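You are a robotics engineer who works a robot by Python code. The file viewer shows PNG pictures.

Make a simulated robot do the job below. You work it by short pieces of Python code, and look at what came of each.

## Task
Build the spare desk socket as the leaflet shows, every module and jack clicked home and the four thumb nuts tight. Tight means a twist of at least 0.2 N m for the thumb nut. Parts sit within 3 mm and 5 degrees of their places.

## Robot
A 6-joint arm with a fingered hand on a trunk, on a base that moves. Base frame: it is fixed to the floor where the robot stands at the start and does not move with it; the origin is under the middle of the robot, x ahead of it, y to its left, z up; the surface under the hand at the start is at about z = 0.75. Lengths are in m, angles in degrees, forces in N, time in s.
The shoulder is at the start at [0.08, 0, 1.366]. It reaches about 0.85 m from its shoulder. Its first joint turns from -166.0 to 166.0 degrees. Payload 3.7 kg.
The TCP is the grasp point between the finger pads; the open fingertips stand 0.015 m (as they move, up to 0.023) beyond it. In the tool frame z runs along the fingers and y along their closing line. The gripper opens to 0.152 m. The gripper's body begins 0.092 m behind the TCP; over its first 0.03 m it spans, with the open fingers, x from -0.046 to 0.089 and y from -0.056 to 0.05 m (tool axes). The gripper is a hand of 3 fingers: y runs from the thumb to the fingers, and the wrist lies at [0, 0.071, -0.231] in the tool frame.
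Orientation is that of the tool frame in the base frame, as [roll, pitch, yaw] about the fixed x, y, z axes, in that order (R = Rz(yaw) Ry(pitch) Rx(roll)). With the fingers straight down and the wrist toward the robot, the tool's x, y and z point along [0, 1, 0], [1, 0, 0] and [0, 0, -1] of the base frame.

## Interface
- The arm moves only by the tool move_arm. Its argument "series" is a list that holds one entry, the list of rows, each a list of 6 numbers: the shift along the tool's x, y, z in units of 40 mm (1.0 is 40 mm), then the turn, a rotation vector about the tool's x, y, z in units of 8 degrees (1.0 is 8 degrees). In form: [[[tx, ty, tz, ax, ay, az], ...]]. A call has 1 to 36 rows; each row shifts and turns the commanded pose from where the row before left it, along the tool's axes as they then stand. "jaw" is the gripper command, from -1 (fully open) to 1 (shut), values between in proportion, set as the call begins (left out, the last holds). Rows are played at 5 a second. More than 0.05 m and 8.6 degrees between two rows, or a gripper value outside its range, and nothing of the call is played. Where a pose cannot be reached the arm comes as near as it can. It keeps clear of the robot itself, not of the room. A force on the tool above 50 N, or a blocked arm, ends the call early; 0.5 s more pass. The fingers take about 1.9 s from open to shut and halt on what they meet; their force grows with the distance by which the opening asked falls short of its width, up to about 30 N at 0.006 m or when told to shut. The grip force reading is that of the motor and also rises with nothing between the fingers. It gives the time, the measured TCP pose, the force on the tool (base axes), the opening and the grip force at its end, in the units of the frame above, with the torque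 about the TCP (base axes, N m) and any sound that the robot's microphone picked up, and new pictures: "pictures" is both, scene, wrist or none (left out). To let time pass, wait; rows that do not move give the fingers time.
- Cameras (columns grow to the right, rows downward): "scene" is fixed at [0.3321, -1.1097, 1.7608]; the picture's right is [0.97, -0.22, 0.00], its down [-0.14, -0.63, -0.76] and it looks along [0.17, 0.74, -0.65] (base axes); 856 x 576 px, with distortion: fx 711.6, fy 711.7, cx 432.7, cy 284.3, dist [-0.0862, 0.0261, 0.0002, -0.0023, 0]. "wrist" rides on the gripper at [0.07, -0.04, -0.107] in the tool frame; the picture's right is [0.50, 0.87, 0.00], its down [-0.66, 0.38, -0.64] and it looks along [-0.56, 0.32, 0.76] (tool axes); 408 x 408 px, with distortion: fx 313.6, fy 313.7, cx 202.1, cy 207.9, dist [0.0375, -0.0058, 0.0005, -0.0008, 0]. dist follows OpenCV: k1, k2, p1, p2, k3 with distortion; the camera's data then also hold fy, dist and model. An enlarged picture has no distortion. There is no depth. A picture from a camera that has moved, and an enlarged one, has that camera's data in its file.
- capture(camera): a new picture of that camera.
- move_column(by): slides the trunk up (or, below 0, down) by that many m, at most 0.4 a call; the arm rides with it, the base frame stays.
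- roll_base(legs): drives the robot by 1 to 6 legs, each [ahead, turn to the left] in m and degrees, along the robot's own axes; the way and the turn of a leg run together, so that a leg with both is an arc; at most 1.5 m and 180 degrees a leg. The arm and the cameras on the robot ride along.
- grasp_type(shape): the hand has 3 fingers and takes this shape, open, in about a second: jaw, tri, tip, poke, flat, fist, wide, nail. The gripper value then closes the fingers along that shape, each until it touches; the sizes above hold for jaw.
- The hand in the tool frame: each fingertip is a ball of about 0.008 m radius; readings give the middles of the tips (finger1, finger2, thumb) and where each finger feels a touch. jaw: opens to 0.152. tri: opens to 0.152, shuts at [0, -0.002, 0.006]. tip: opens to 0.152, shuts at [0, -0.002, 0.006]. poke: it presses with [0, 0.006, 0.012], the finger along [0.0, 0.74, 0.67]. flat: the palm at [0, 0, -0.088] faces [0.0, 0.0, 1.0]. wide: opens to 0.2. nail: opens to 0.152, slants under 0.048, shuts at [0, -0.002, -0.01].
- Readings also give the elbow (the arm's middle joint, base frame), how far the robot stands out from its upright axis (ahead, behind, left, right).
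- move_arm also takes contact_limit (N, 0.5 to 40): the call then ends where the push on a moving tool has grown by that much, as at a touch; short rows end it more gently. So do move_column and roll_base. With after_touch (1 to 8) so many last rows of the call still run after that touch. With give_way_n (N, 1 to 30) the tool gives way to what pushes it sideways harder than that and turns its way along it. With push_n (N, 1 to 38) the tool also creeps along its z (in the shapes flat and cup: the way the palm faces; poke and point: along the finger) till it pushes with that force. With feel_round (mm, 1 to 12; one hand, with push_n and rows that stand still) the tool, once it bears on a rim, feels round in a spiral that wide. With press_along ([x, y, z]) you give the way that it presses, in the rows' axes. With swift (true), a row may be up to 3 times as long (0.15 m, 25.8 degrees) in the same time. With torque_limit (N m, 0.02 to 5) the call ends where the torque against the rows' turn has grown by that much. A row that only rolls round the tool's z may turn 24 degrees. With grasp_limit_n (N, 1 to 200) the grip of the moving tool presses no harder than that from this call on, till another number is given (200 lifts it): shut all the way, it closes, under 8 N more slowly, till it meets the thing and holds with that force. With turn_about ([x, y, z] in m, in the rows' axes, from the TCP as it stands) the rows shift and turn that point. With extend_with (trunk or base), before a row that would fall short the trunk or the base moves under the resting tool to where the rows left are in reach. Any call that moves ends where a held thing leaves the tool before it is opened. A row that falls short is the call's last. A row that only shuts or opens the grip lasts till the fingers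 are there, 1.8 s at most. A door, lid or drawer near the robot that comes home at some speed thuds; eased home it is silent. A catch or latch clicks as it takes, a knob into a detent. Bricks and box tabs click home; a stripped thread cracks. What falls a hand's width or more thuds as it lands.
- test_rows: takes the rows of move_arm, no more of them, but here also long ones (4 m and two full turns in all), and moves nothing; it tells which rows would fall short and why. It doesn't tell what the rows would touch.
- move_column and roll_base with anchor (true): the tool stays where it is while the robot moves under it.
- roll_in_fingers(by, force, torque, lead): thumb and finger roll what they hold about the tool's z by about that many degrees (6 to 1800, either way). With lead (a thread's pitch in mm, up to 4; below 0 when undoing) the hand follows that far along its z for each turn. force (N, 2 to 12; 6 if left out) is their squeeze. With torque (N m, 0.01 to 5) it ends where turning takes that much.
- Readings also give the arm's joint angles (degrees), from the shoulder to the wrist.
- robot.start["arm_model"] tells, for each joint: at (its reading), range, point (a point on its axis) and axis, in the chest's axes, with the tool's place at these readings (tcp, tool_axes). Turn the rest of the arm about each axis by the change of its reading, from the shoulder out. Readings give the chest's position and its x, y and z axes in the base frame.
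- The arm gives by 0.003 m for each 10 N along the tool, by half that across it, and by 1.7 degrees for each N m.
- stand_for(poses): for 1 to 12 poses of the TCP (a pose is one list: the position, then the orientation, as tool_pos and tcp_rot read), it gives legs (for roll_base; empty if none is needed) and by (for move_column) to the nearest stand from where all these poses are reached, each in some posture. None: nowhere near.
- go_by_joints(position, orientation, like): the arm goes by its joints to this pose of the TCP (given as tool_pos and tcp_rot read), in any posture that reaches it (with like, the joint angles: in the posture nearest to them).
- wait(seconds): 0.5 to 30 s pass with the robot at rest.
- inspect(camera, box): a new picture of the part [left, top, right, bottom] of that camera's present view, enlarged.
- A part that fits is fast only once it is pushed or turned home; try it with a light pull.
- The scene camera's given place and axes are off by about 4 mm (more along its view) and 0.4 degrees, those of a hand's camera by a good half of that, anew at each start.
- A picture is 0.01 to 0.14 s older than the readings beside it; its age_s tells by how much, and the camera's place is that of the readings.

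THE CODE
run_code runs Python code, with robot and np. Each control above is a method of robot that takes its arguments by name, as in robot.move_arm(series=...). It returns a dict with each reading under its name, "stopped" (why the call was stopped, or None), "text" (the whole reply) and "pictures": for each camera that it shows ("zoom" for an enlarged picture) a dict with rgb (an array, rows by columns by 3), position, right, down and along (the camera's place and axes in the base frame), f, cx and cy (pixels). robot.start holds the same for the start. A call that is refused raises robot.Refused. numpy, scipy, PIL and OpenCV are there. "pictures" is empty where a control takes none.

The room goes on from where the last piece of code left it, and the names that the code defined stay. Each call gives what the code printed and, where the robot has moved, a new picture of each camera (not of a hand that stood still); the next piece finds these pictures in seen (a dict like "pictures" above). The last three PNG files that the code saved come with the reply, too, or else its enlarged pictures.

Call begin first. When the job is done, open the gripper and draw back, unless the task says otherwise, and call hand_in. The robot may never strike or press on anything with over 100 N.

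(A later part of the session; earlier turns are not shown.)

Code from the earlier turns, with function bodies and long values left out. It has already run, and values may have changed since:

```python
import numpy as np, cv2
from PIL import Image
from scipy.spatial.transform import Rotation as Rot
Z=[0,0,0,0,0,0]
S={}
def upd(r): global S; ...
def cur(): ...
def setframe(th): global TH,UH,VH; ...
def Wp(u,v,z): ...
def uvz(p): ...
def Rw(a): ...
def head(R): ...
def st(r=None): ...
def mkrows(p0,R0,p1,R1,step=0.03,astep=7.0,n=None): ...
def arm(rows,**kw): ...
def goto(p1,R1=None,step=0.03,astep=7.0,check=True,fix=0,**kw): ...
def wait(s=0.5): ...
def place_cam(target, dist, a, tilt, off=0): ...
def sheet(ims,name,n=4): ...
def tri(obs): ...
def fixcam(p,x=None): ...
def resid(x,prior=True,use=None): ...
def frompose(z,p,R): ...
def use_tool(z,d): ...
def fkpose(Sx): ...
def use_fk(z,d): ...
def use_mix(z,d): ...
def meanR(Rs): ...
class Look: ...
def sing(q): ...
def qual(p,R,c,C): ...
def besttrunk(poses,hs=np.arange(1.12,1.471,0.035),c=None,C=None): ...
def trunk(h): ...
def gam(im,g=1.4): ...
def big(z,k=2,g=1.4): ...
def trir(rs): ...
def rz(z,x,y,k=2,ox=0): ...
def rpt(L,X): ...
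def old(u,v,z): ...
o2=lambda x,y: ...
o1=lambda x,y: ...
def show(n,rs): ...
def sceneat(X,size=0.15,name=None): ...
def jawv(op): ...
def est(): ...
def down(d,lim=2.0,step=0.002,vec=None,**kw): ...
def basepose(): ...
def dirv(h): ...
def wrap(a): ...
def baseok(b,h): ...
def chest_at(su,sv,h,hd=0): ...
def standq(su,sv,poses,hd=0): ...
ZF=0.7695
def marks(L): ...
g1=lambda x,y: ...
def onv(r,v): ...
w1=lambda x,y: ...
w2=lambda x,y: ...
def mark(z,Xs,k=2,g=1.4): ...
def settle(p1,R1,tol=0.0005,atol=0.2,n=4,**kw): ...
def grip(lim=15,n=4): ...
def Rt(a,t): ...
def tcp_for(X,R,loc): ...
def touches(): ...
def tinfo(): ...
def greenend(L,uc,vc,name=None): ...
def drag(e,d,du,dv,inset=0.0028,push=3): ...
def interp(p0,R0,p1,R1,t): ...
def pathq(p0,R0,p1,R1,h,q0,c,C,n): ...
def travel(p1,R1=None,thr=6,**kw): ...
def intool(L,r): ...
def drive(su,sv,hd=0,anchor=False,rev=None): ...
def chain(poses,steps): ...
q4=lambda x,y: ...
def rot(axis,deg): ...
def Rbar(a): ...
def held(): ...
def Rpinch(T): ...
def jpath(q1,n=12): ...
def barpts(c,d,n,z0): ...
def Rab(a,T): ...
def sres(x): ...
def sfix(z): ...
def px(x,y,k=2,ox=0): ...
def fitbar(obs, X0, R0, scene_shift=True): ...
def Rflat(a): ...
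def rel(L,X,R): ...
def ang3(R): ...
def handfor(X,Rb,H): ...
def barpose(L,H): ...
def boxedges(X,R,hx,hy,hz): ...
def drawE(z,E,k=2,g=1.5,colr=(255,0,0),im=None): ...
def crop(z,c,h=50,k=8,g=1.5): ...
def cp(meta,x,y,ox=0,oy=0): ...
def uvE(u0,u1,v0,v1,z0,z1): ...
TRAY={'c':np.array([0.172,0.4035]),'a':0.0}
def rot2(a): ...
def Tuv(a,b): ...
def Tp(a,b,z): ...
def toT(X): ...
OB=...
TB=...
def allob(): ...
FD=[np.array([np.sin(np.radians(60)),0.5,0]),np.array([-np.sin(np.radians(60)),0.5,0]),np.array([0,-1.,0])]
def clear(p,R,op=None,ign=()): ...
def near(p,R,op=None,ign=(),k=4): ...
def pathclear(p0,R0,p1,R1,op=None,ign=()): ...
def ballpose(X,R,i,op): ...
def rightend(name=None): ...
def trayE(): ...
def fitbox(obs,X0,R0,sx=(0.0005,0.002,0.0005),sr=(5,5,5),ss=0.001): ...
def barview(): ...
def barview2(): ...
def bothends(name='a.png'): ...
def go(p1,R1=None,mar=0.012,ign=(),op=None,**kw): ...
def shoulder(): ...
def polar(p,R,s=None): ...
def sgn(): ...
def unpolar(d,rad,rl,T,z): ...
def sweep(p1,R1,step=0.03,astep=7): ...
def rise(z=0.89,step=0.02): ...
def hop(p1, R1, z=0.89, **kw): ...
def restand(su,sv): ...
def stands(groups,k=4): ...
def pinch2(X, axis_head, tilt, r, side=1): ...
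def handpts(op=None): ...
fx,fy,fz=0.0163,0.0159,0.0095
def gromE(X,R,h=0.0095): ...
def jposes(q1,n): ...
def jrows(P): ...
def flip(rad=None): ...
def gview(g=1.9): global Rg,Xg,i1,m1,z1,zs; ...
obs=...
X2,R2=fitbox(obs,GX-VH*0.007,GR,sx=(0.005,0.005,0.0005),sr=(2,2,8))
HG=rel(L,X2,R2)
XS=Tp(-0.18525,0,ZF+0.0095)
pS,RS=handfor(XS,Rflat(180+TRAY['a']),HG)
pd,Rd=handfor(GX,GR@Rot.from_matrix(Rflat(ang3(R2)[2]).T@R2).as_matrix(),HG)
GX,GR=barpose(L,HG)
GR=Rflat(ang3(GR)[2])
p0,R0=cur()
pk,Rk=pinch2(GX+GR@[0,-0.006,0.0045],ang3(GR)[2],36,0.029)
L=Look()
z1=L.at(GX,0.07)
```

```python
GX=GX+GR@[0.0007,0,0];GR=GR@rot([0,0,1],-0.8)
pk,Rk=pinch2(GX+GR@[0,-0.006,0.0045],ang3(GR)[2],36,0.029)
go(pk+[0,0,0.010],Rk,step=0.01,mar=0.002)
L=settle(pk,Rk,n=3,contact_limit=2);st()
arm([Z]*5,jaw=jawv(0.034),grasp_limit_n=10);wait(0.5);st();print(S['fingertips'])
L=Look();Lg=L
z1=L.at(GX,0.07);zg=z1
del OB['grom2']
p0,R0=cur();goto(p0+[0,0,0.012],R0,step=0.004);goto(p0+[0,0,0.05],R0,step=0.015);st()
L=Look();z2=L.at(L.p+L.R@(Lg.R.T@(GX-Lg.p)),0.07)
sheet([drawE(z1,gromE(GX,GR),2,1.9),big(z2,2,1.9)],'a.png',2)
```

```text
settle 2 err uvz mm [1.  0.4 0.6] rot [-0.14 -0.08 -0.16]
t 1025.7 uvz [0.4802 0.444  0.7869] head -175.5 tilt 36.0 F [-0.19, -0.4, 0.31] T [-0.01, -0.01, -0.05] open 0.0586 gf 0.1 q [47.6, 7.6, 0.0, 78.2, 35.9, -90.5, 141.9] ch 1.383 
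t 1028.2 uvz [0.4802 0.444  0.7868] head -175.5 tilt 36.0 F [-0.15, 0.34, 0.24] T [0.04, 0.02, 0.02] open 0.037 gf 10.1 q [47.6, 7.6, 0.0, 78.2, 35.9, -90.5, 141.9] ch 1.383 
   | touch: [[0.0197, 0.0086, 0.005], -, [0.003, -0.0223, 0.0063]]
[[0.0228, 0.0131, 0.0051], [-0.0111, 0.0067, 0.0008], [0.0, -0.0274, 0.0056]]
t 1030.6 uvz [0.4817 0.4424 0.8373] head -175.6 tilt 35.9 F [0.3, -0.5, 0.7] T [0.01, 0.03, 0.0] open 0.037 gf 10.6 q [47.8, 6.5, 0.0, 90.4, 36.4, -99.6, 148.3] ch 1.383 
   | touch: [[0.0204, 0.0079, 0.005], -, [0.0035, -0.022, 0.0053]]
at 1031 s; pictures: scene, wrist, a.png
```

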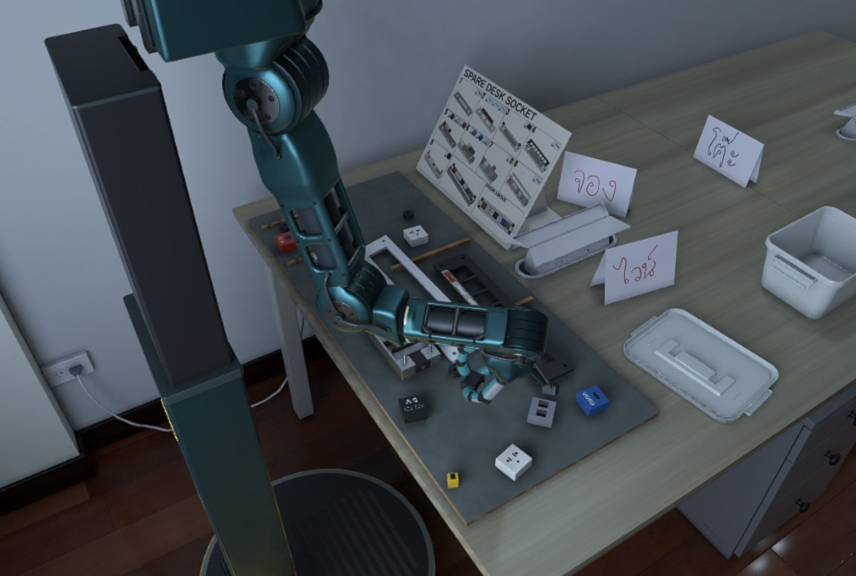

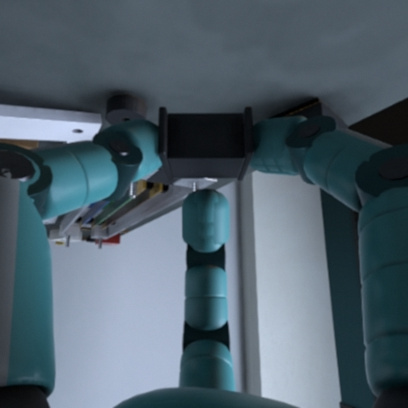

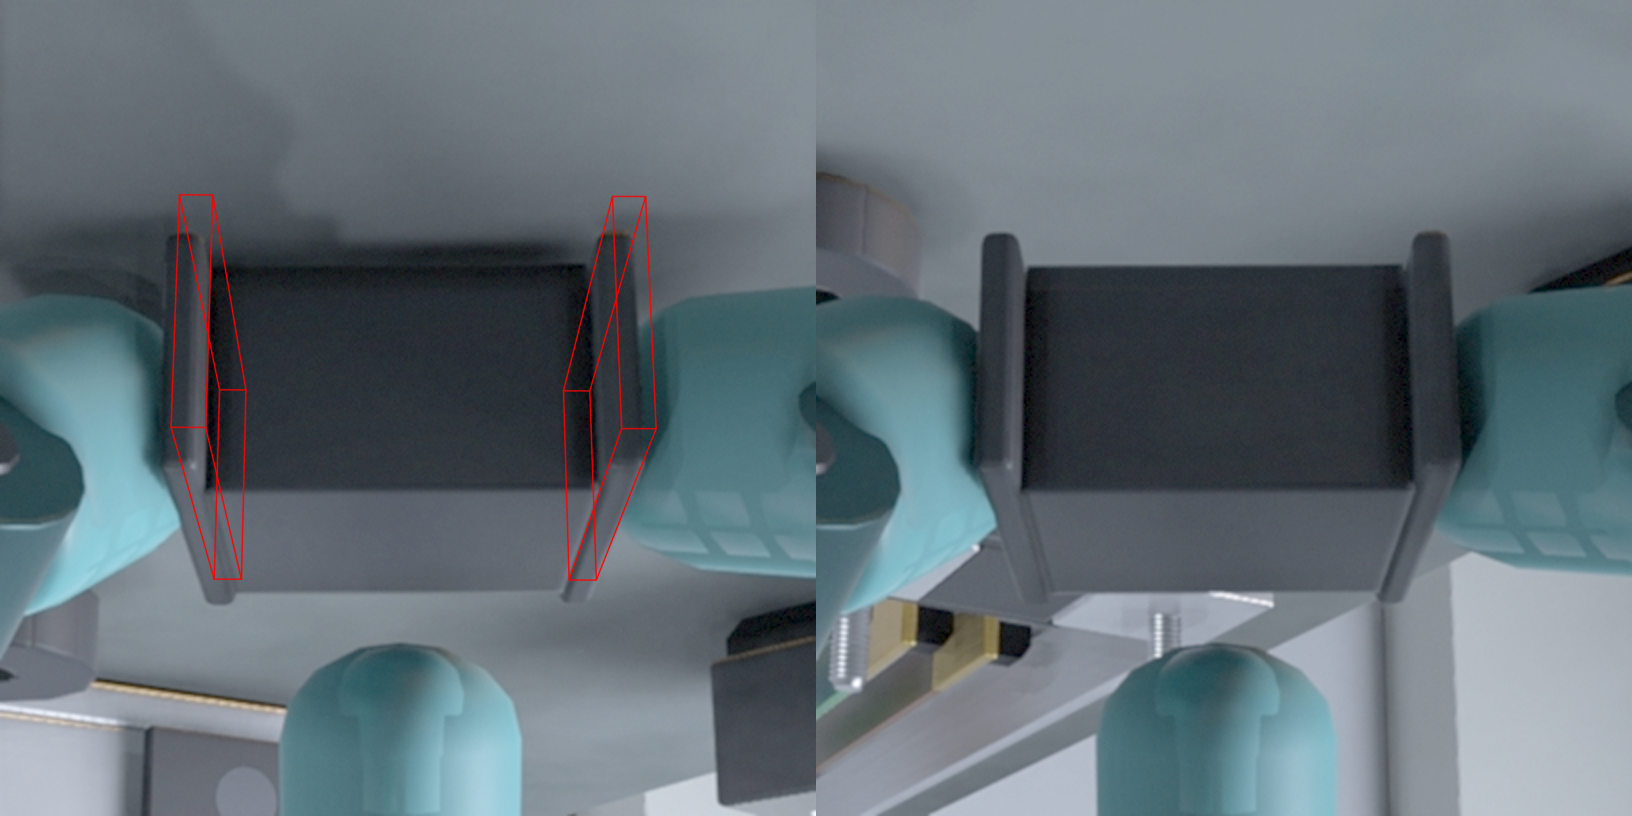

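```python
obs=[(zg,[fx,-fy,-fz],px(185,233),0),(zg,[fx,-fy,fz],px(183,465),0),(zg,[fx,fy,fz],px(219,603),0),
(zg,[-fx,-fy,-fz],px(614,232),0),(zg,[-fx,-fy,fz],px(624,464),0),(zg,[-fx,fy,fz],px(574,602),0)]
X2,R2=fitbox(obs,GX+GR@[0,0.003,0],GR,sx=(0.003,0.003,0.0008),sr=(3,0.7,5));print(uvz(X2),ang3(R2))
HG=rel(Lg,X2-R2@[0,0.0012,0],R2);print(HG[0])
XS=Tp(-0.18525,0,ZF+0.0095);pS,RS=handfor(XS,Rflat(180+TRAY['a']),HG);print(uvz(pS),head(RS),np.degrees(np.arccos(-RS[2,2])),near(pS,RS))
restand(0.13,0.16)
trunk(1.465)
hop(pS,RS,z=0.88);st()
go(pS+[0,0,0.035],RS,step=0.015);st()
L=Look();gview()
```

```text
res [ 0.7 -0.  -0.4 -0.2  0.9 -0.2 -0.1  0.1 -0.1 -0.2 -0.8 -0.2  0.   0.
  0.   0.3 -0.2  1.8 -0.2 -0.4  0. ]
[0.48095547 0.44553561 0.7714778 ] [ -0.65  -0.31 119.5 ]
[ 0.0090843  -0.005937    0.01154328]
[-0.01569624  0.40792094  0.79473102] -114.92947215996237 36.654538878503914 [('studLn', 1.0), ('t_blockLf', 2.0), ('t_blockLn', 3.5), ('t_floor', 4.1)]
Traceback (most recent call last):
  File "code158", line 6, in <module>
    restand(0.13,0.16)
    ~~~~~~~^^^^^^^^^^^
  File "code133", line 38, in restand
    drive(su,sv,rev=bool(abs(h)>110))
    ~~~~~^^^^^^^^^^^^^^^^^^^^^^^^^^^^
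  File "code59", line 8, in drive
    assert baseok(b0,h0+t*wrap(h-h0)) and baseok(b0+t*d,h) and baseok(b1,h+t*wrap(hd-h)),('base path',t)
           ^^^^^^^^^^^^^^^^^^^^^^^^^^^^^^^^^^^^^^^^^^^^^^^^^^^^^^^^^^^^^^^^^^^^^^^^^^^^^
AssertionError: ('base path', np.float64(0.0))
at 1034 s; pictures: scene, wrist
```

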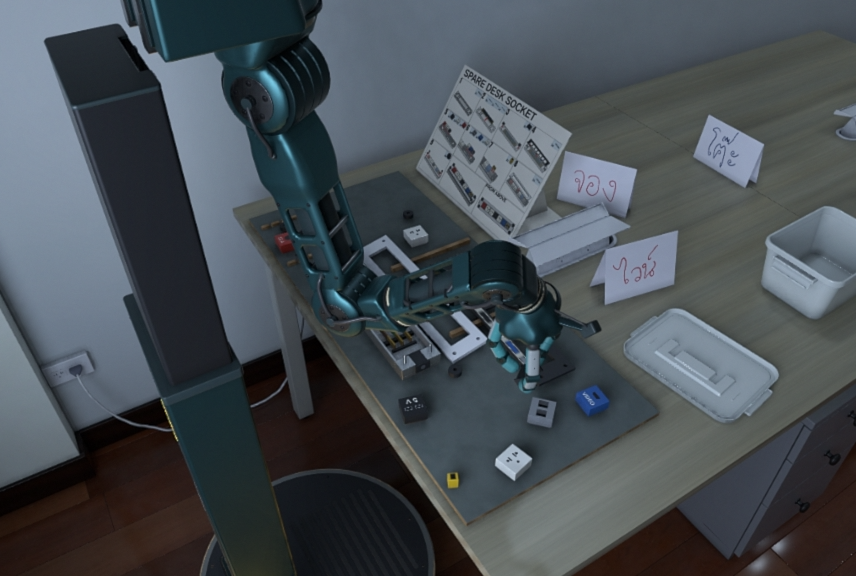

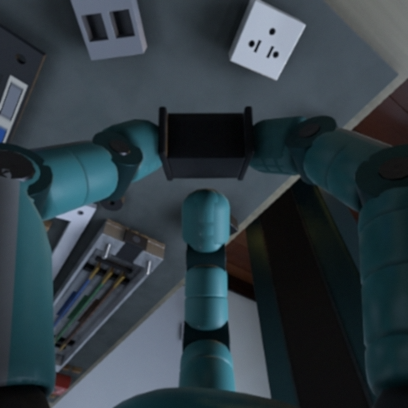

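```python
def restand(su,sv):
    s=shoulder()
    if np.linalg.norm(s-[su,sv])<0.025:return
    rise();left=su<s[0]
    sweep(*unpolar(0.34,-45 if left else 25,sgn()*130,np.eye(3),0.95))
    back=max(s[1]-sv,s[1]-0.17 if abs(su-s[0])>0.03 else 0)
    if back>0.01:
        r=upd(robot.roll_base(legs=[[float(-back),0]]));assert not r['stopped'],r['stopped']
    s=shoulder()
    if np.linalg.norm(s-[su,sv])>0.025:
        r=drive(su,sv,rev=False);assert not r['stopped'],r['stopped']
restand(0.13,0.16)
trunk(1.465)
hop(pS,RS,z=0.88);st()
go(pS+[0,0,0.035],RS,step=0.015);st()
L=Look();gview()
```

```text
legs [[0.0, 91.391], [0.221, 0.0], [0.0, -90.641]] shoulder [0.13  0.164] hd -1.9 None
t 1052.7 uvz [-0.0159  0.4088  0.8772] head -114.9 tilt 36.6 F [0.3, -0.5, -0.9] T [0.01, 0.02, -0.03] open 0.0367 gf 10.1 q [-15.0, 11.8, 0.0, 74.4, 36.1, -90.6, 143.6] ch 1.461 
   | touch: [[0.0201, 0.0084, 0.0046], -, [0.0036, -0.0231, 0.0055]]
t 1054.0 uvz [-0.0169  0.4055  0.8306] head -115.0 tilt 37.0 F [0.5, 0.1, 1.0] T [0.01, 0.0, -0.01] open 0.0365 gf 10.5 q [-15.2, 14.7, 0.0, 59.3, 36.4, -81.0, 136.9] ch 1.461 
   | touch: [[0.0199, 0.008, 0.0049], -, [0.0036, -0.0225, 0.0061]]
grommet [-0.1861 -0.0025  0.8136] [-0.33 -0.08 -0.2 ] [('studLn', 18.6), ('studLf', 20.6)]
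at 1055 s; pictures: scene, wrist, a.png
```

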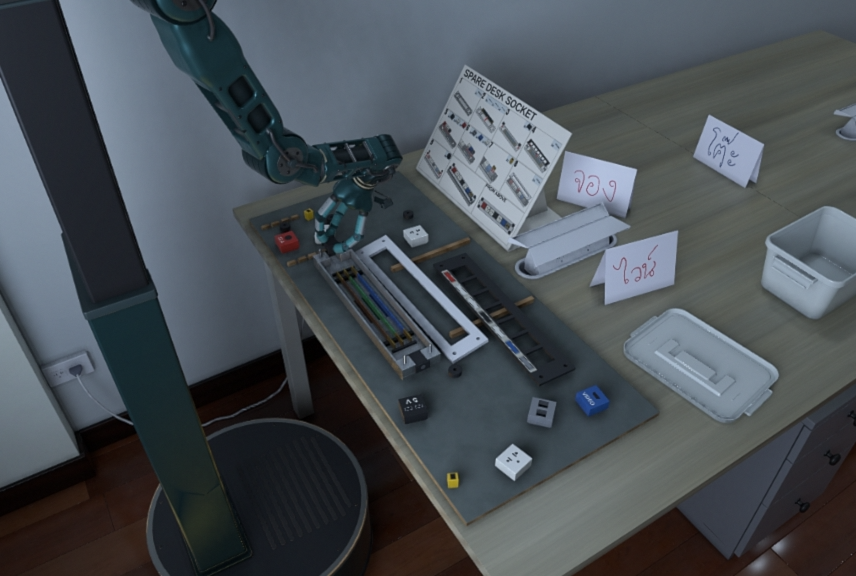

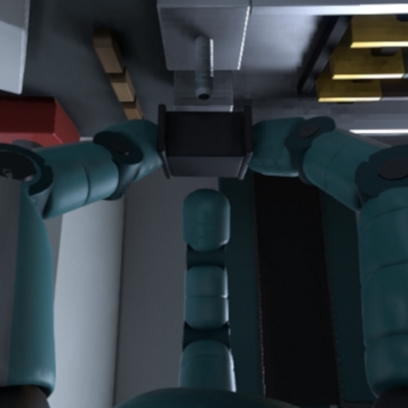

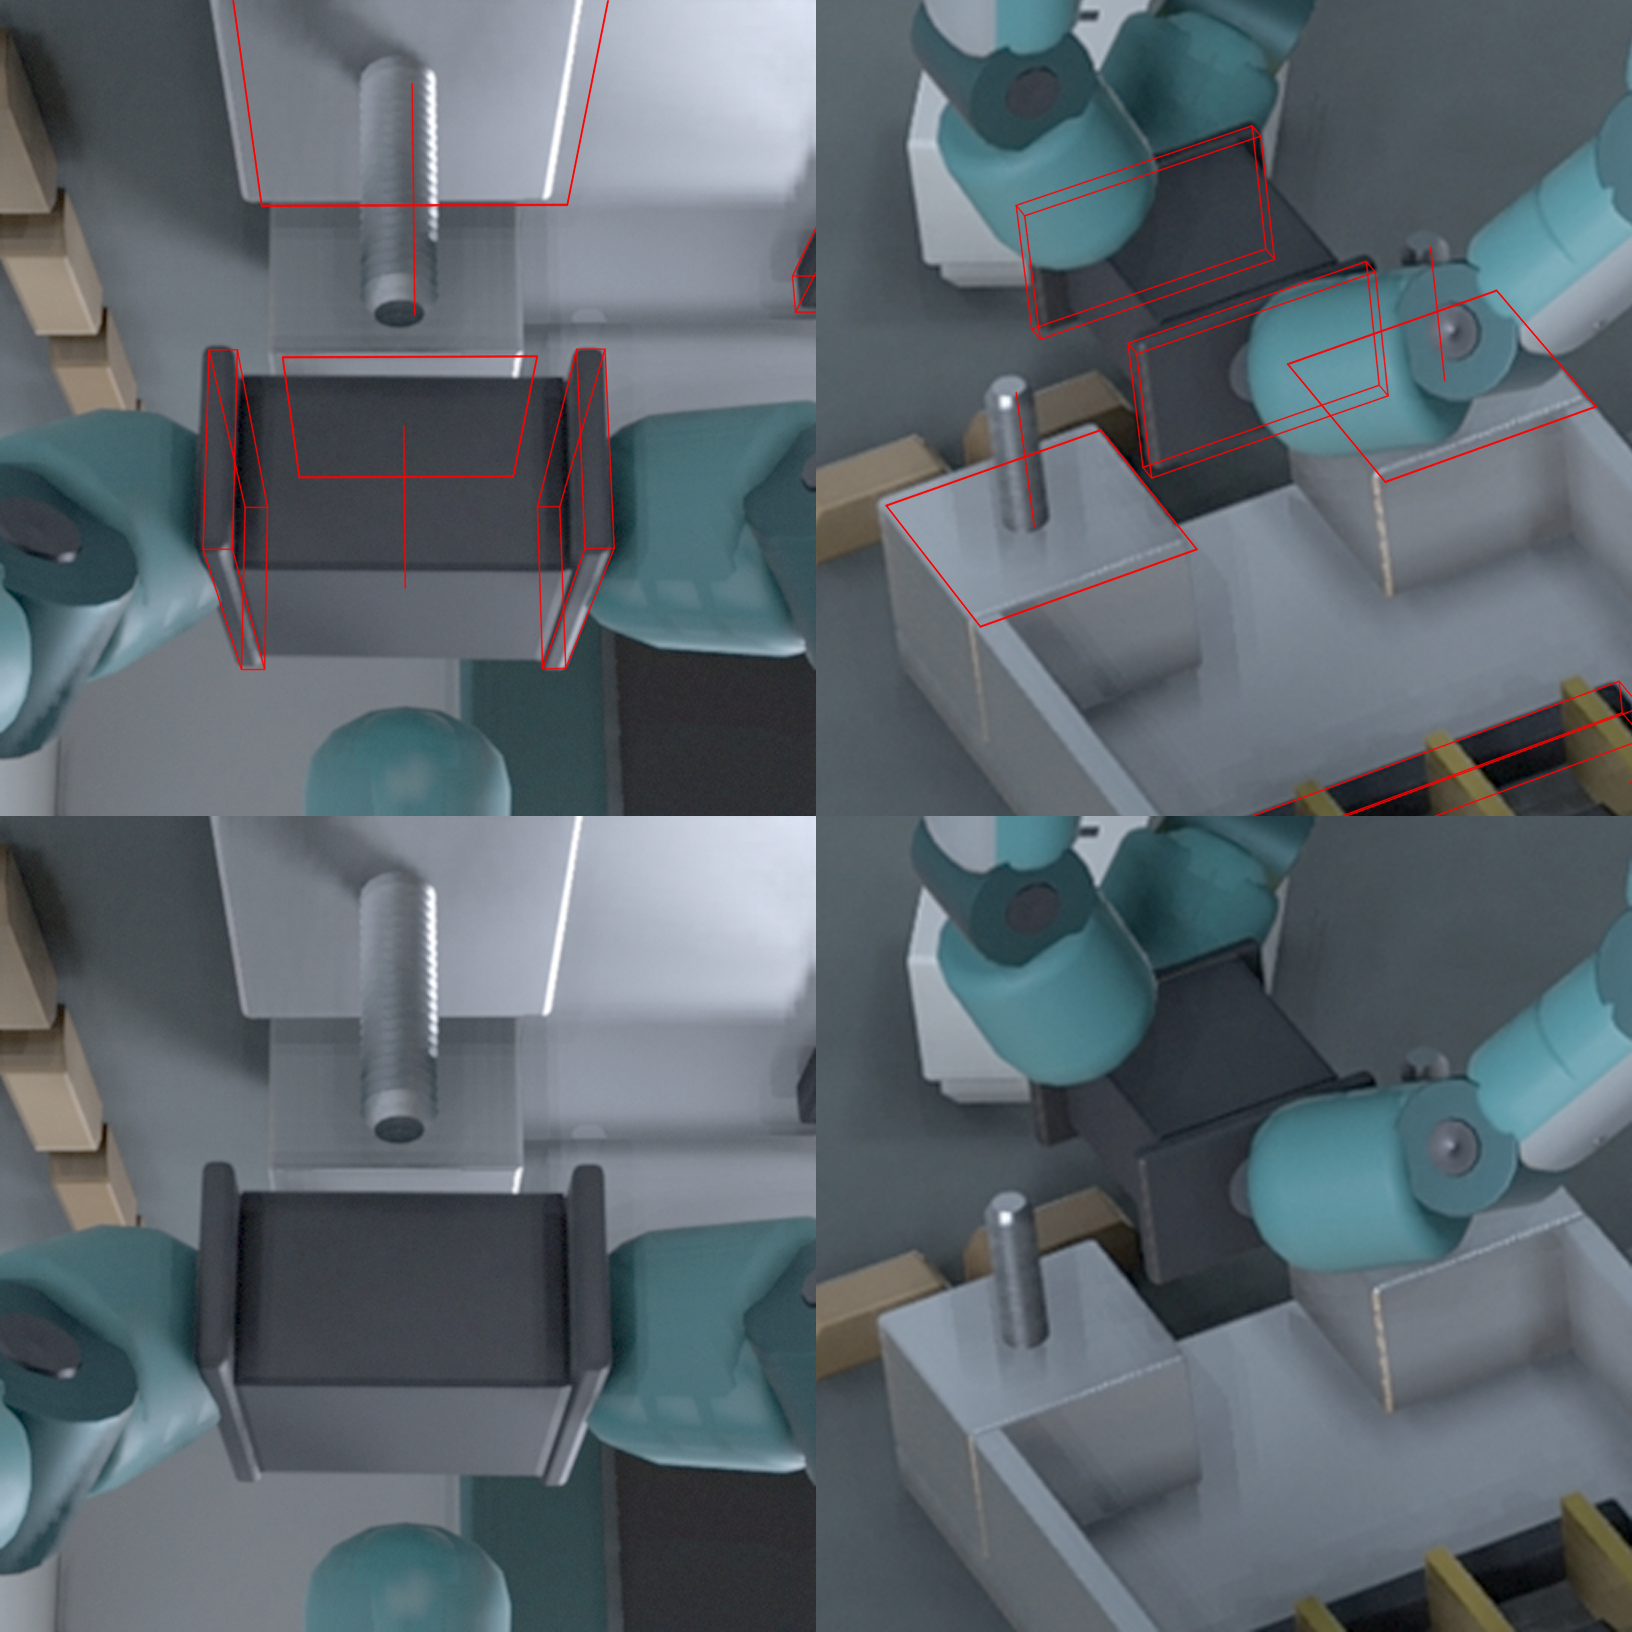

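```python
cor=-UH*0.0014-VH*0.001
L=settle(pS+cor+[0,0,0.0215],RS,n=4,contact_limit=1.5);st();gview()
```

```text
settle 3 err uvz mm [-0.2  0.7 -0.9] rot [-0.32 -0.05 -0.4 ]
t 1059.6 uvz [-0.0172  0.4069  0.8174] head -114.5 tilt 36.3 F [0.16, 0.01, 0.06] T [-0.02, 0.0, -0.03] open 0.0363 gf 10.2 q [-15.4, 16.1, 0.0, 53.7, 36.9, -77.2, 133.7] ch 1.465 
   | touch: [[0.0207, 0.0075, 0.0044], -, [0.0033, -0.0213, 0.0057]]
grommet [-0.1865 -0.0016  0.8015] [0.32 0.04 0.3 ] [('studLn', 8.1), ('t_blockLf', 11.1)]
at 1060 s; pictures: scene, wrist, a.png
```

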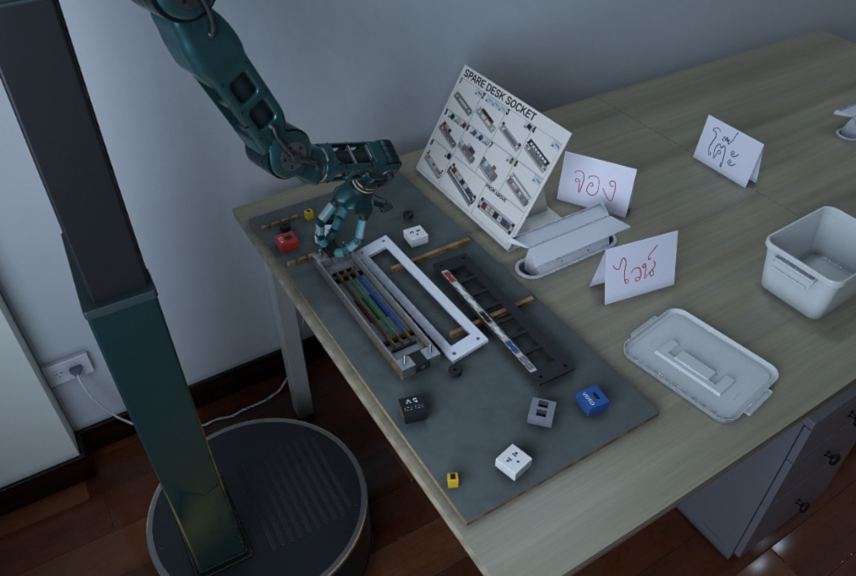

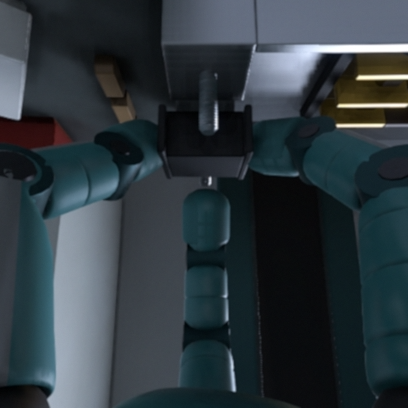

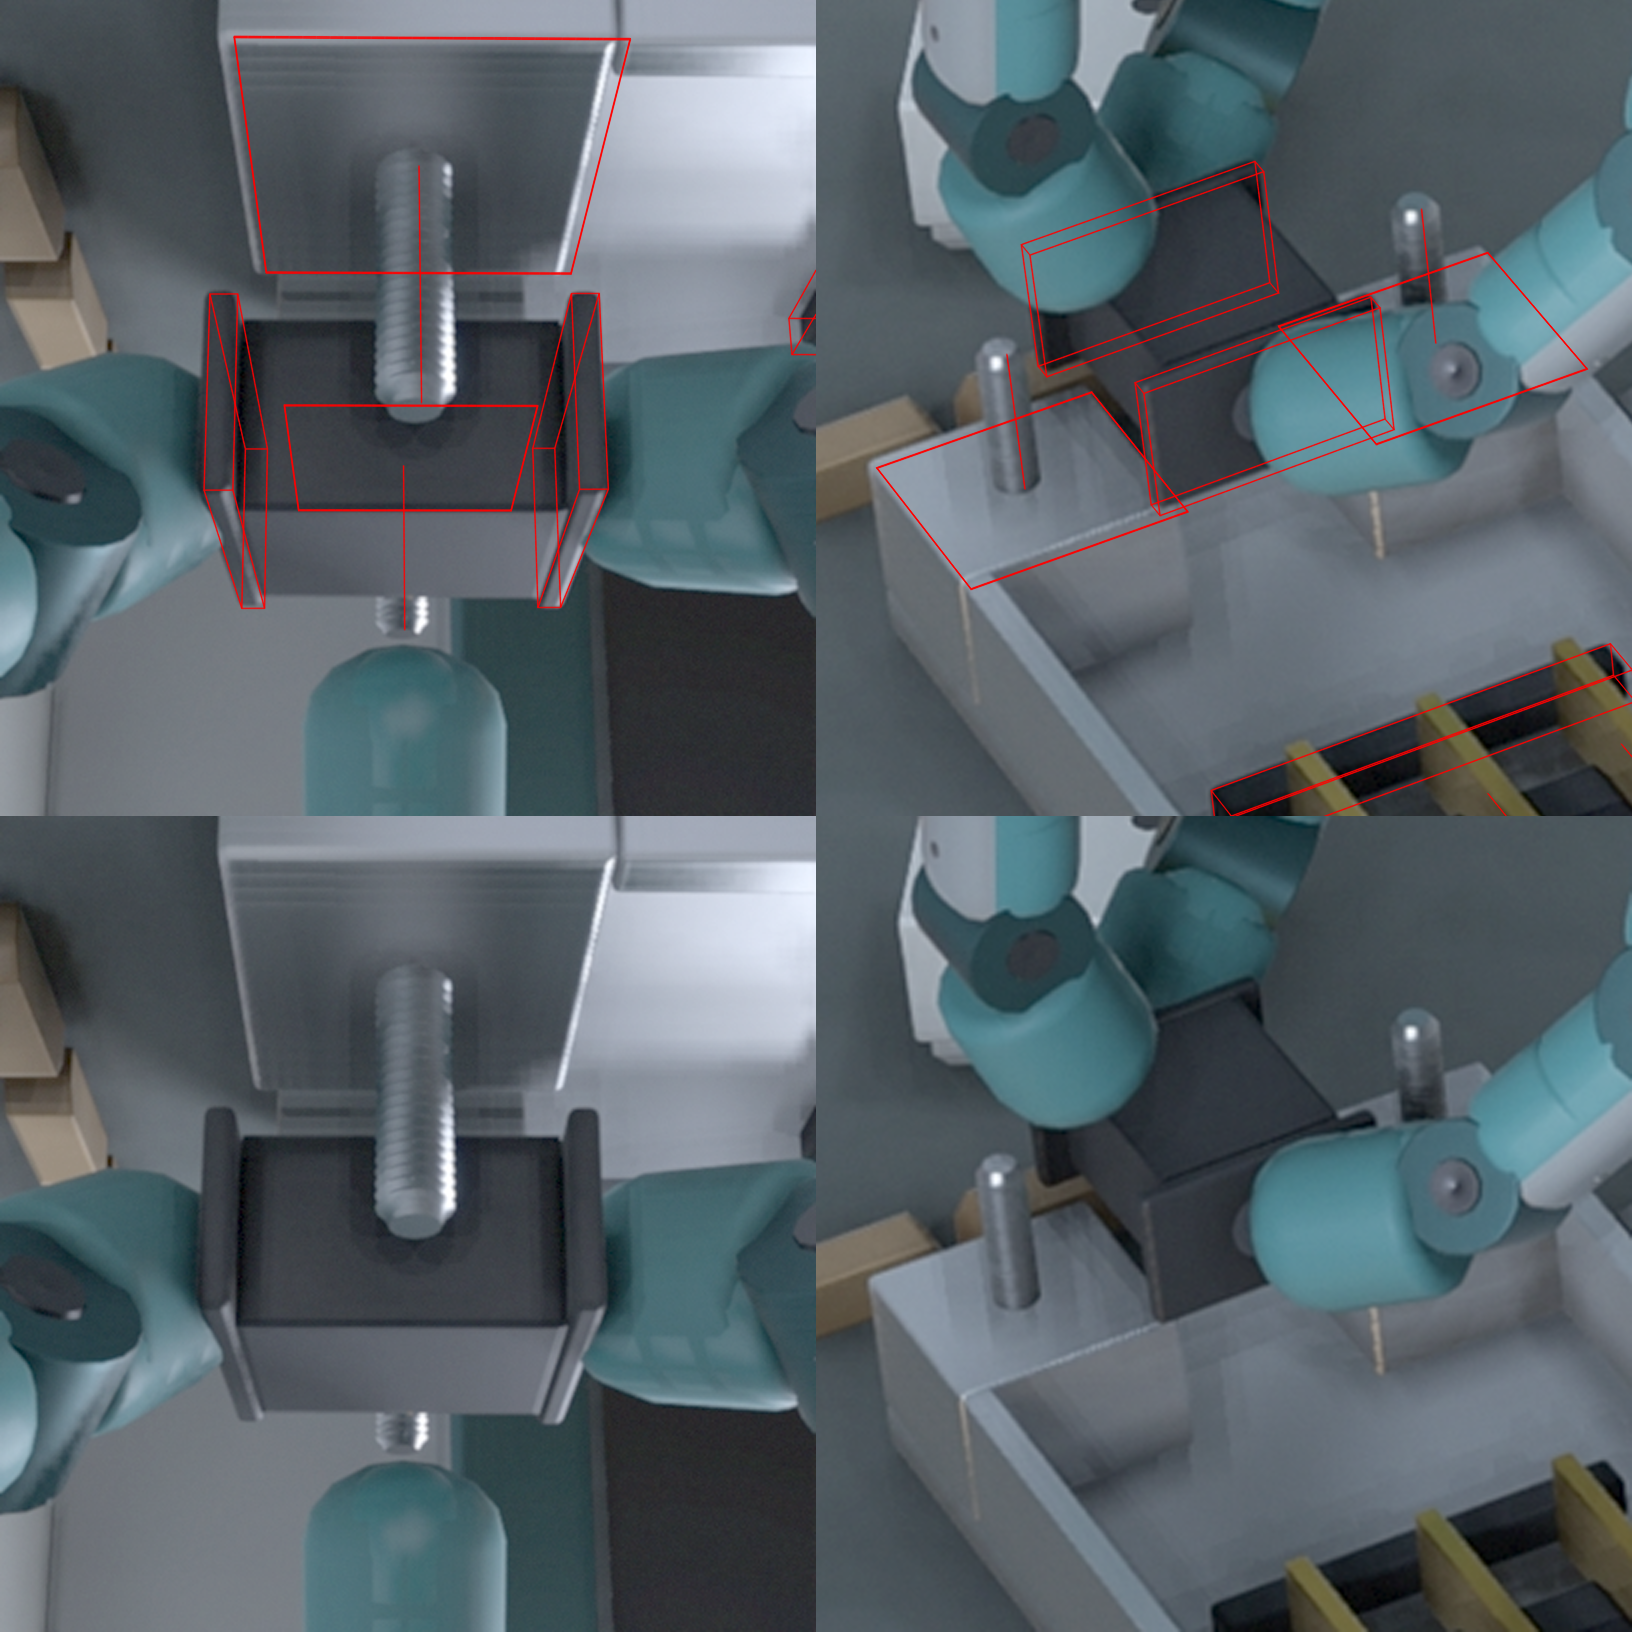

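```python
p0,R0=L.p,L.R
rows=mkrows(p0,R0,p0+VH*0.0004+UH*0.0006-[0,0,0.002],R0,n=2)+mkrows(p0,R0,p0-[0,0,0.008],R0,n=6)
arm(rows+[Z],contact_limit=1.5);st()
L=Look();gview()
t0=np.array(S['fingertips']);t1=np.array([d*0.0305+[0,0,0.006] for d in FD])
for dz in(0,0.002):
    print(dz,[min(v for k,v in clear(L.p+[0,0,dz],L.R,[list(x) for x in t0+(t1-t0)*t]).items() if k.startswith('stud')).__round__(4) for t in np.linspace(0,1,6)])
```

```text
t 1061.9 uvz [-0.0168  0.408   0.8059] head -114.6 tilt 36.3 F [-0.2, -0.8, 0.1] T [-0.04, 0.01, 0.0] open 0.0363 gf 9.8 q [-15.4, 17.8, 0.0, 48.3, 37.5, -74.3, 131.4] ch 1.465 
   | touch: [[0.02, 0.0078, 0.005], -, [0.0031, -0.0215, 0.006]]
grommet [-1.861e-01 -4.000e-04  7.904e-01] [0.29 0.08 0.29] [('studLn', 2.9), ('t_blockLf', 3.3)]
0 [0.0029, 0.0001, -0.002, -0.0024, -0.0013, 0.0001]
0.002 [0.0035, 0.0011, -0.0004, -0.0005, 0.0007, 0.0021]
at 1062 s; pictures: scene, wrist, a.png
```

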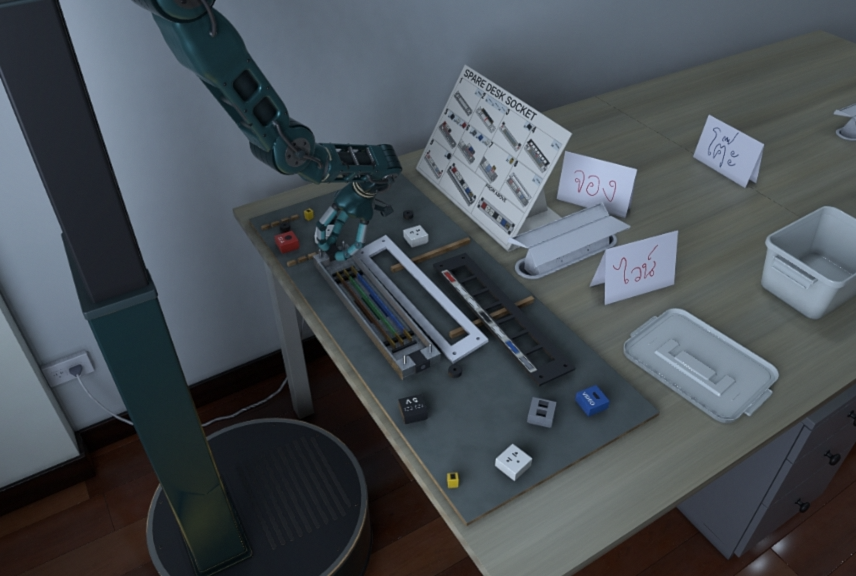

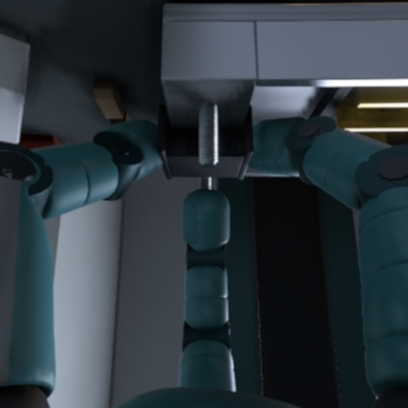

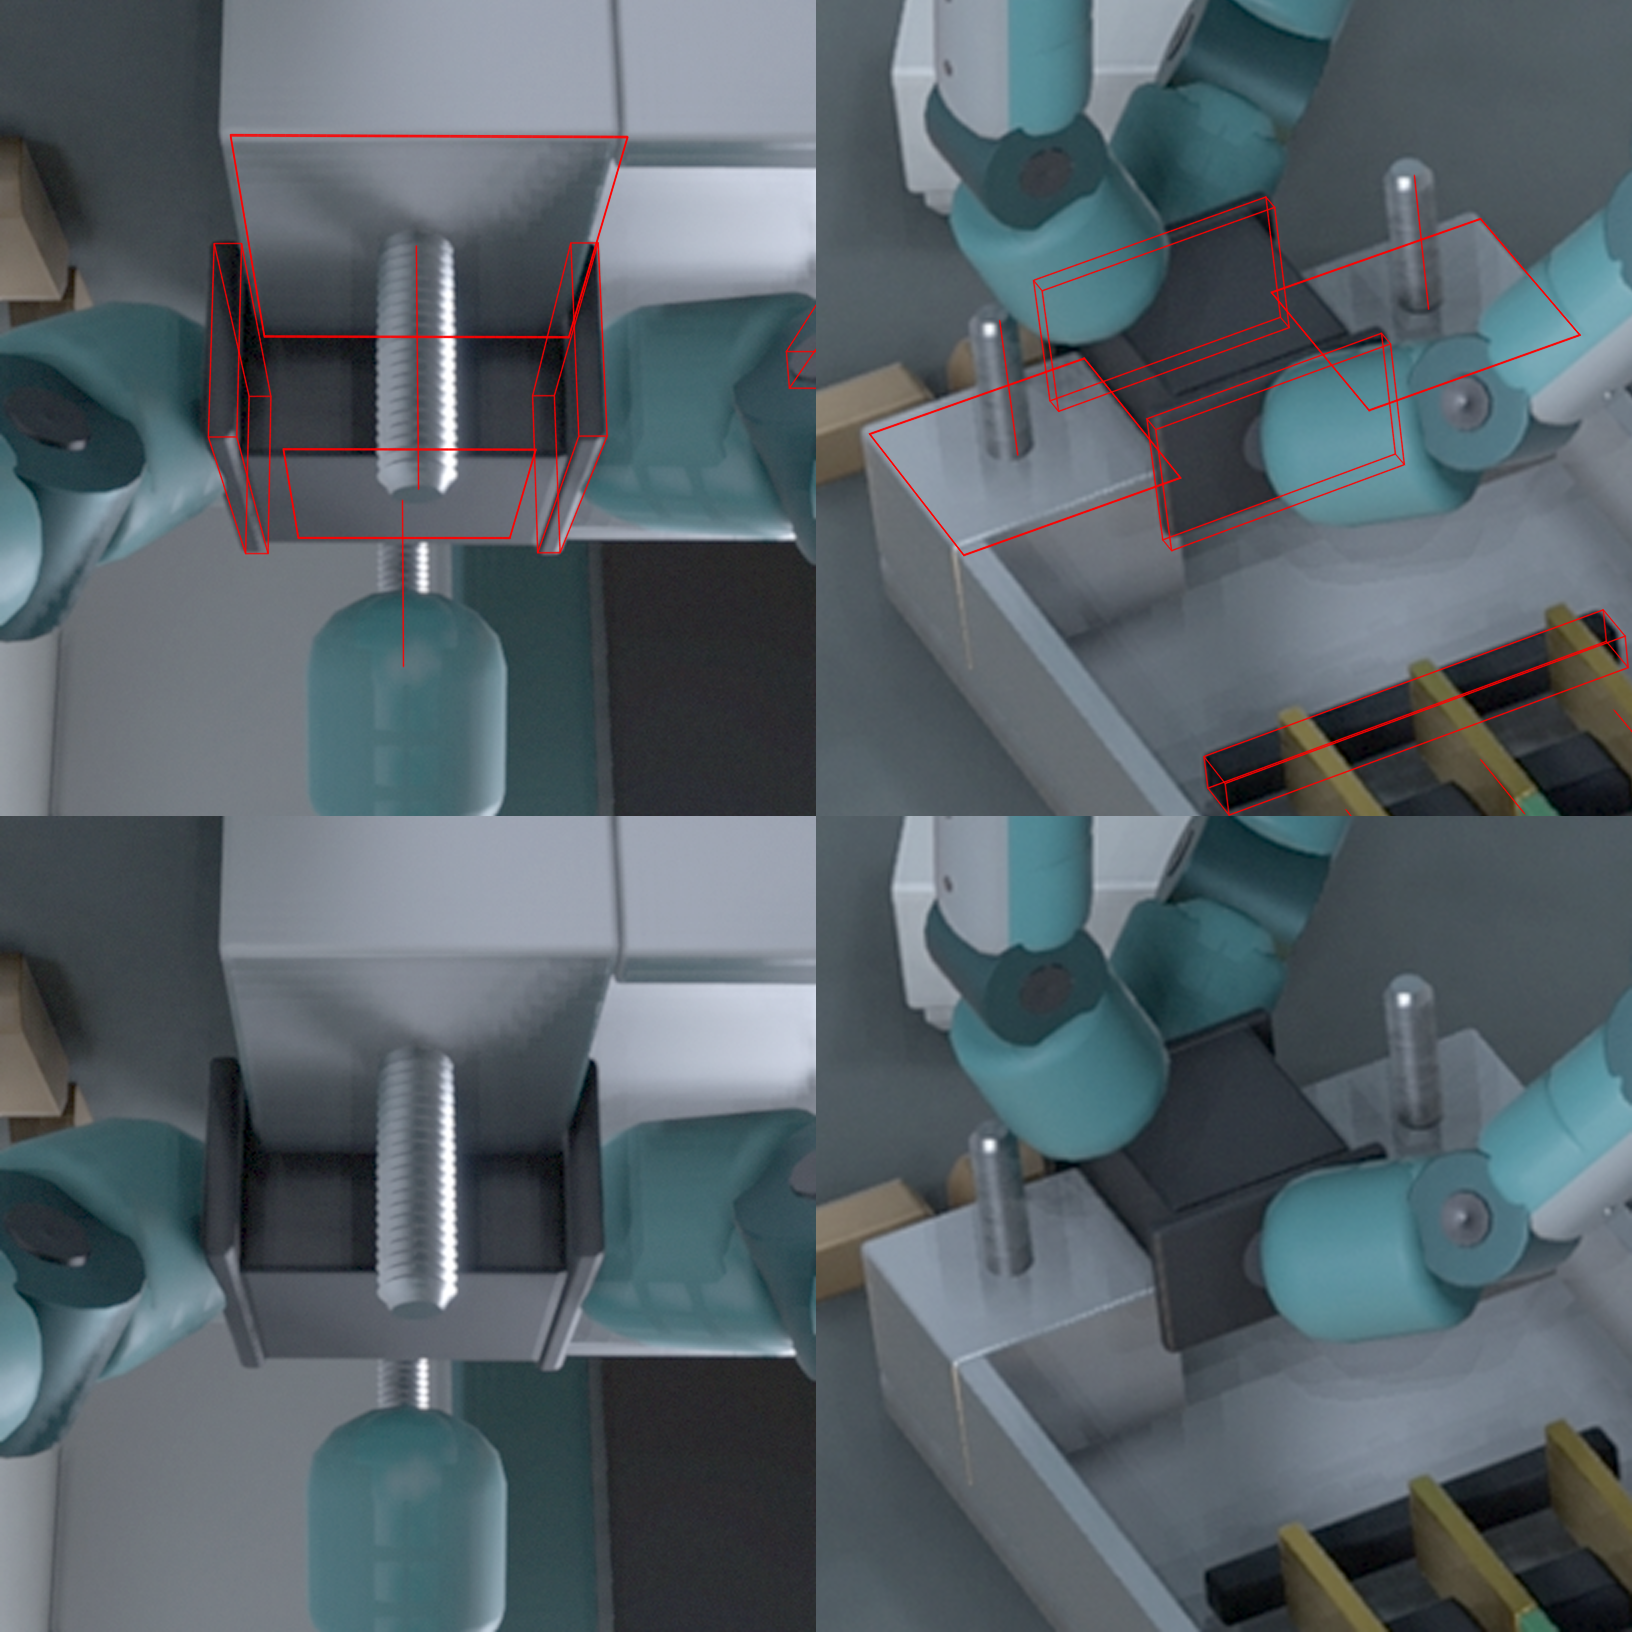

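```python
p0,R0=L.p,L.R
arm(mkrows(p0,R0,p0+[0,0,0.0015],R0,n=1)+[Z,Z])
arm([Z]*4,jaw=jawv(0.048));st()
p0,R0=cur();goto(p0+[0,0,0.02],R0,step=0.006);rise(0.87);st()
TB['gromL']=(-0.18525,0,0,0.0175,0.016,0.789)
ims=[]
for s_ in(-1,1):
    zs=sfix(sceneat(Tp(0.16*s_,0,0.78),0.13));ims.append(zs['rgb'])
sheet(ims,'a.png',1)
```

```text
t 1065.3 uvz [-0.0164  0.408   0.8074] head -114.6 tilt 36.3 F [-0.07, -0.25, 0.05] T [0.0, 0.02, -0.01] open 0.0486 gf 0.0 q [-15.4, 17.6, 0.0, 48.9, 37.4, -74.6, 131.6] ch 1.465 
t 1067.7 uvz [-0.0168  0.4059  0.8684] head -114.7 tilt 36.3 F [-0.4, 0.2, -0.7] T [0.01, 0.02, 0.0] open 0.0492 gf 0.0 q [-15.5, 12.0, 0.0, 71.8, 35.9, -88.4, 142.1] ch 1.465
at 1068 s; pictures: scene, wrist, a.png
```

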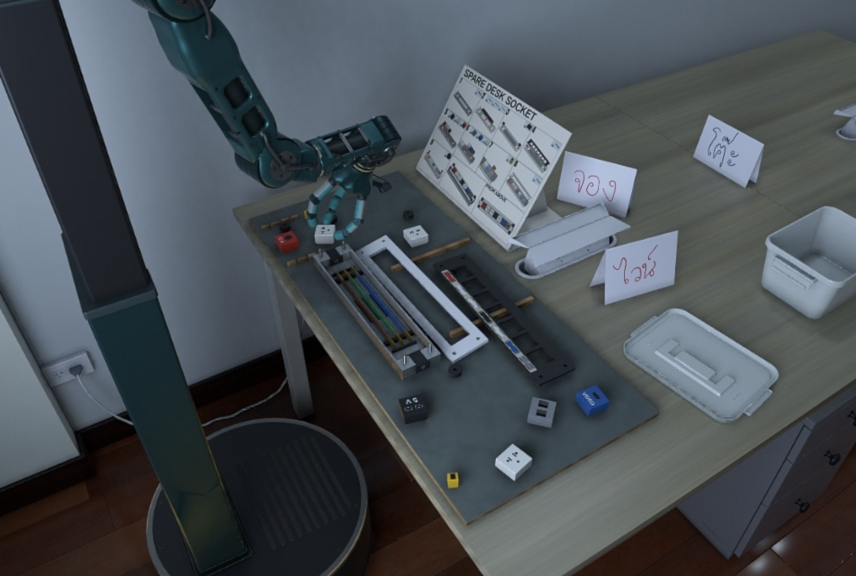

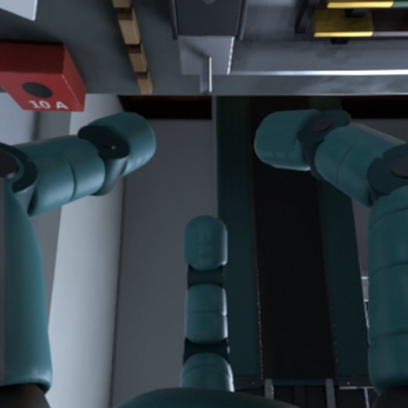

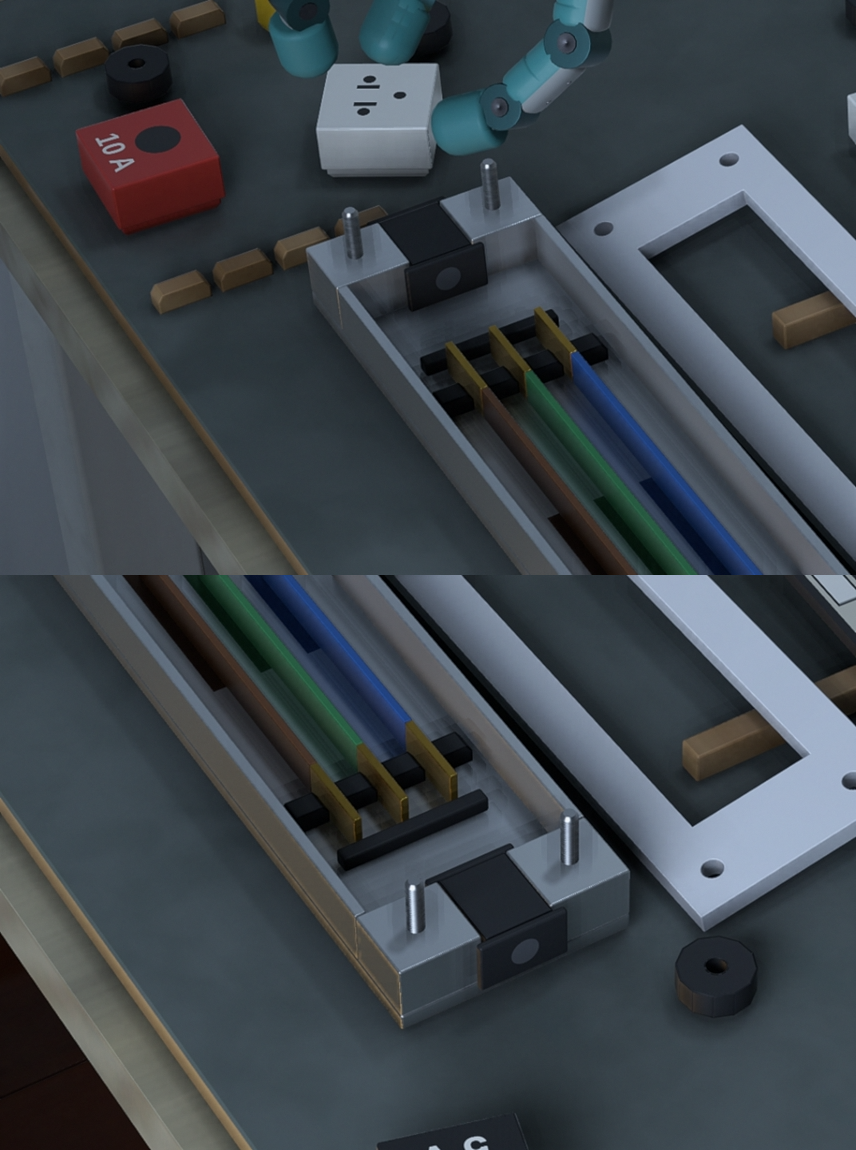

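```python
restand(0.27,0.16)
arm([Z],jaw=-0.8)
LC=[]
for u_,a_ in[(0.20,-120),(0.33,-135),(0.46,-150)]:
    p,R=place_cam(Wp(u_,0.615,0.775),0.25,a_,28,10)
    hop(p,R);go(p,R);L=Look();LC.append(L)
    o=L.ortho(u_-0.10,u_+0.10,0.555,0.68,0.776,0.000125,None,0.01);LC[-1].o=gam(o,1.7)
st()
for i,n in enumerate('abc'): Image.fromarray(LC[i].o).save(n+'.png')
```

```text
legs [[0.0, -89.207], [0.143, 0.0], [0.0, 91.157]] shoulder [0.269 0.162] hd 0.4 None
t 1089.8 uvz [0.4536 0.605  0.8924] head -147.0 tilt 27.9 F [-0.22, 0.12, 0.35] T [0.0, 0.01, -0.03] open 0.136 gf 0.0 q [29.5, 7.0, 0.0, 79.8, 47.9, -47.0, 90.3] ch 1.465
at 1090 s; pictures: scene, wrist, a.png, b.png, c.png
```

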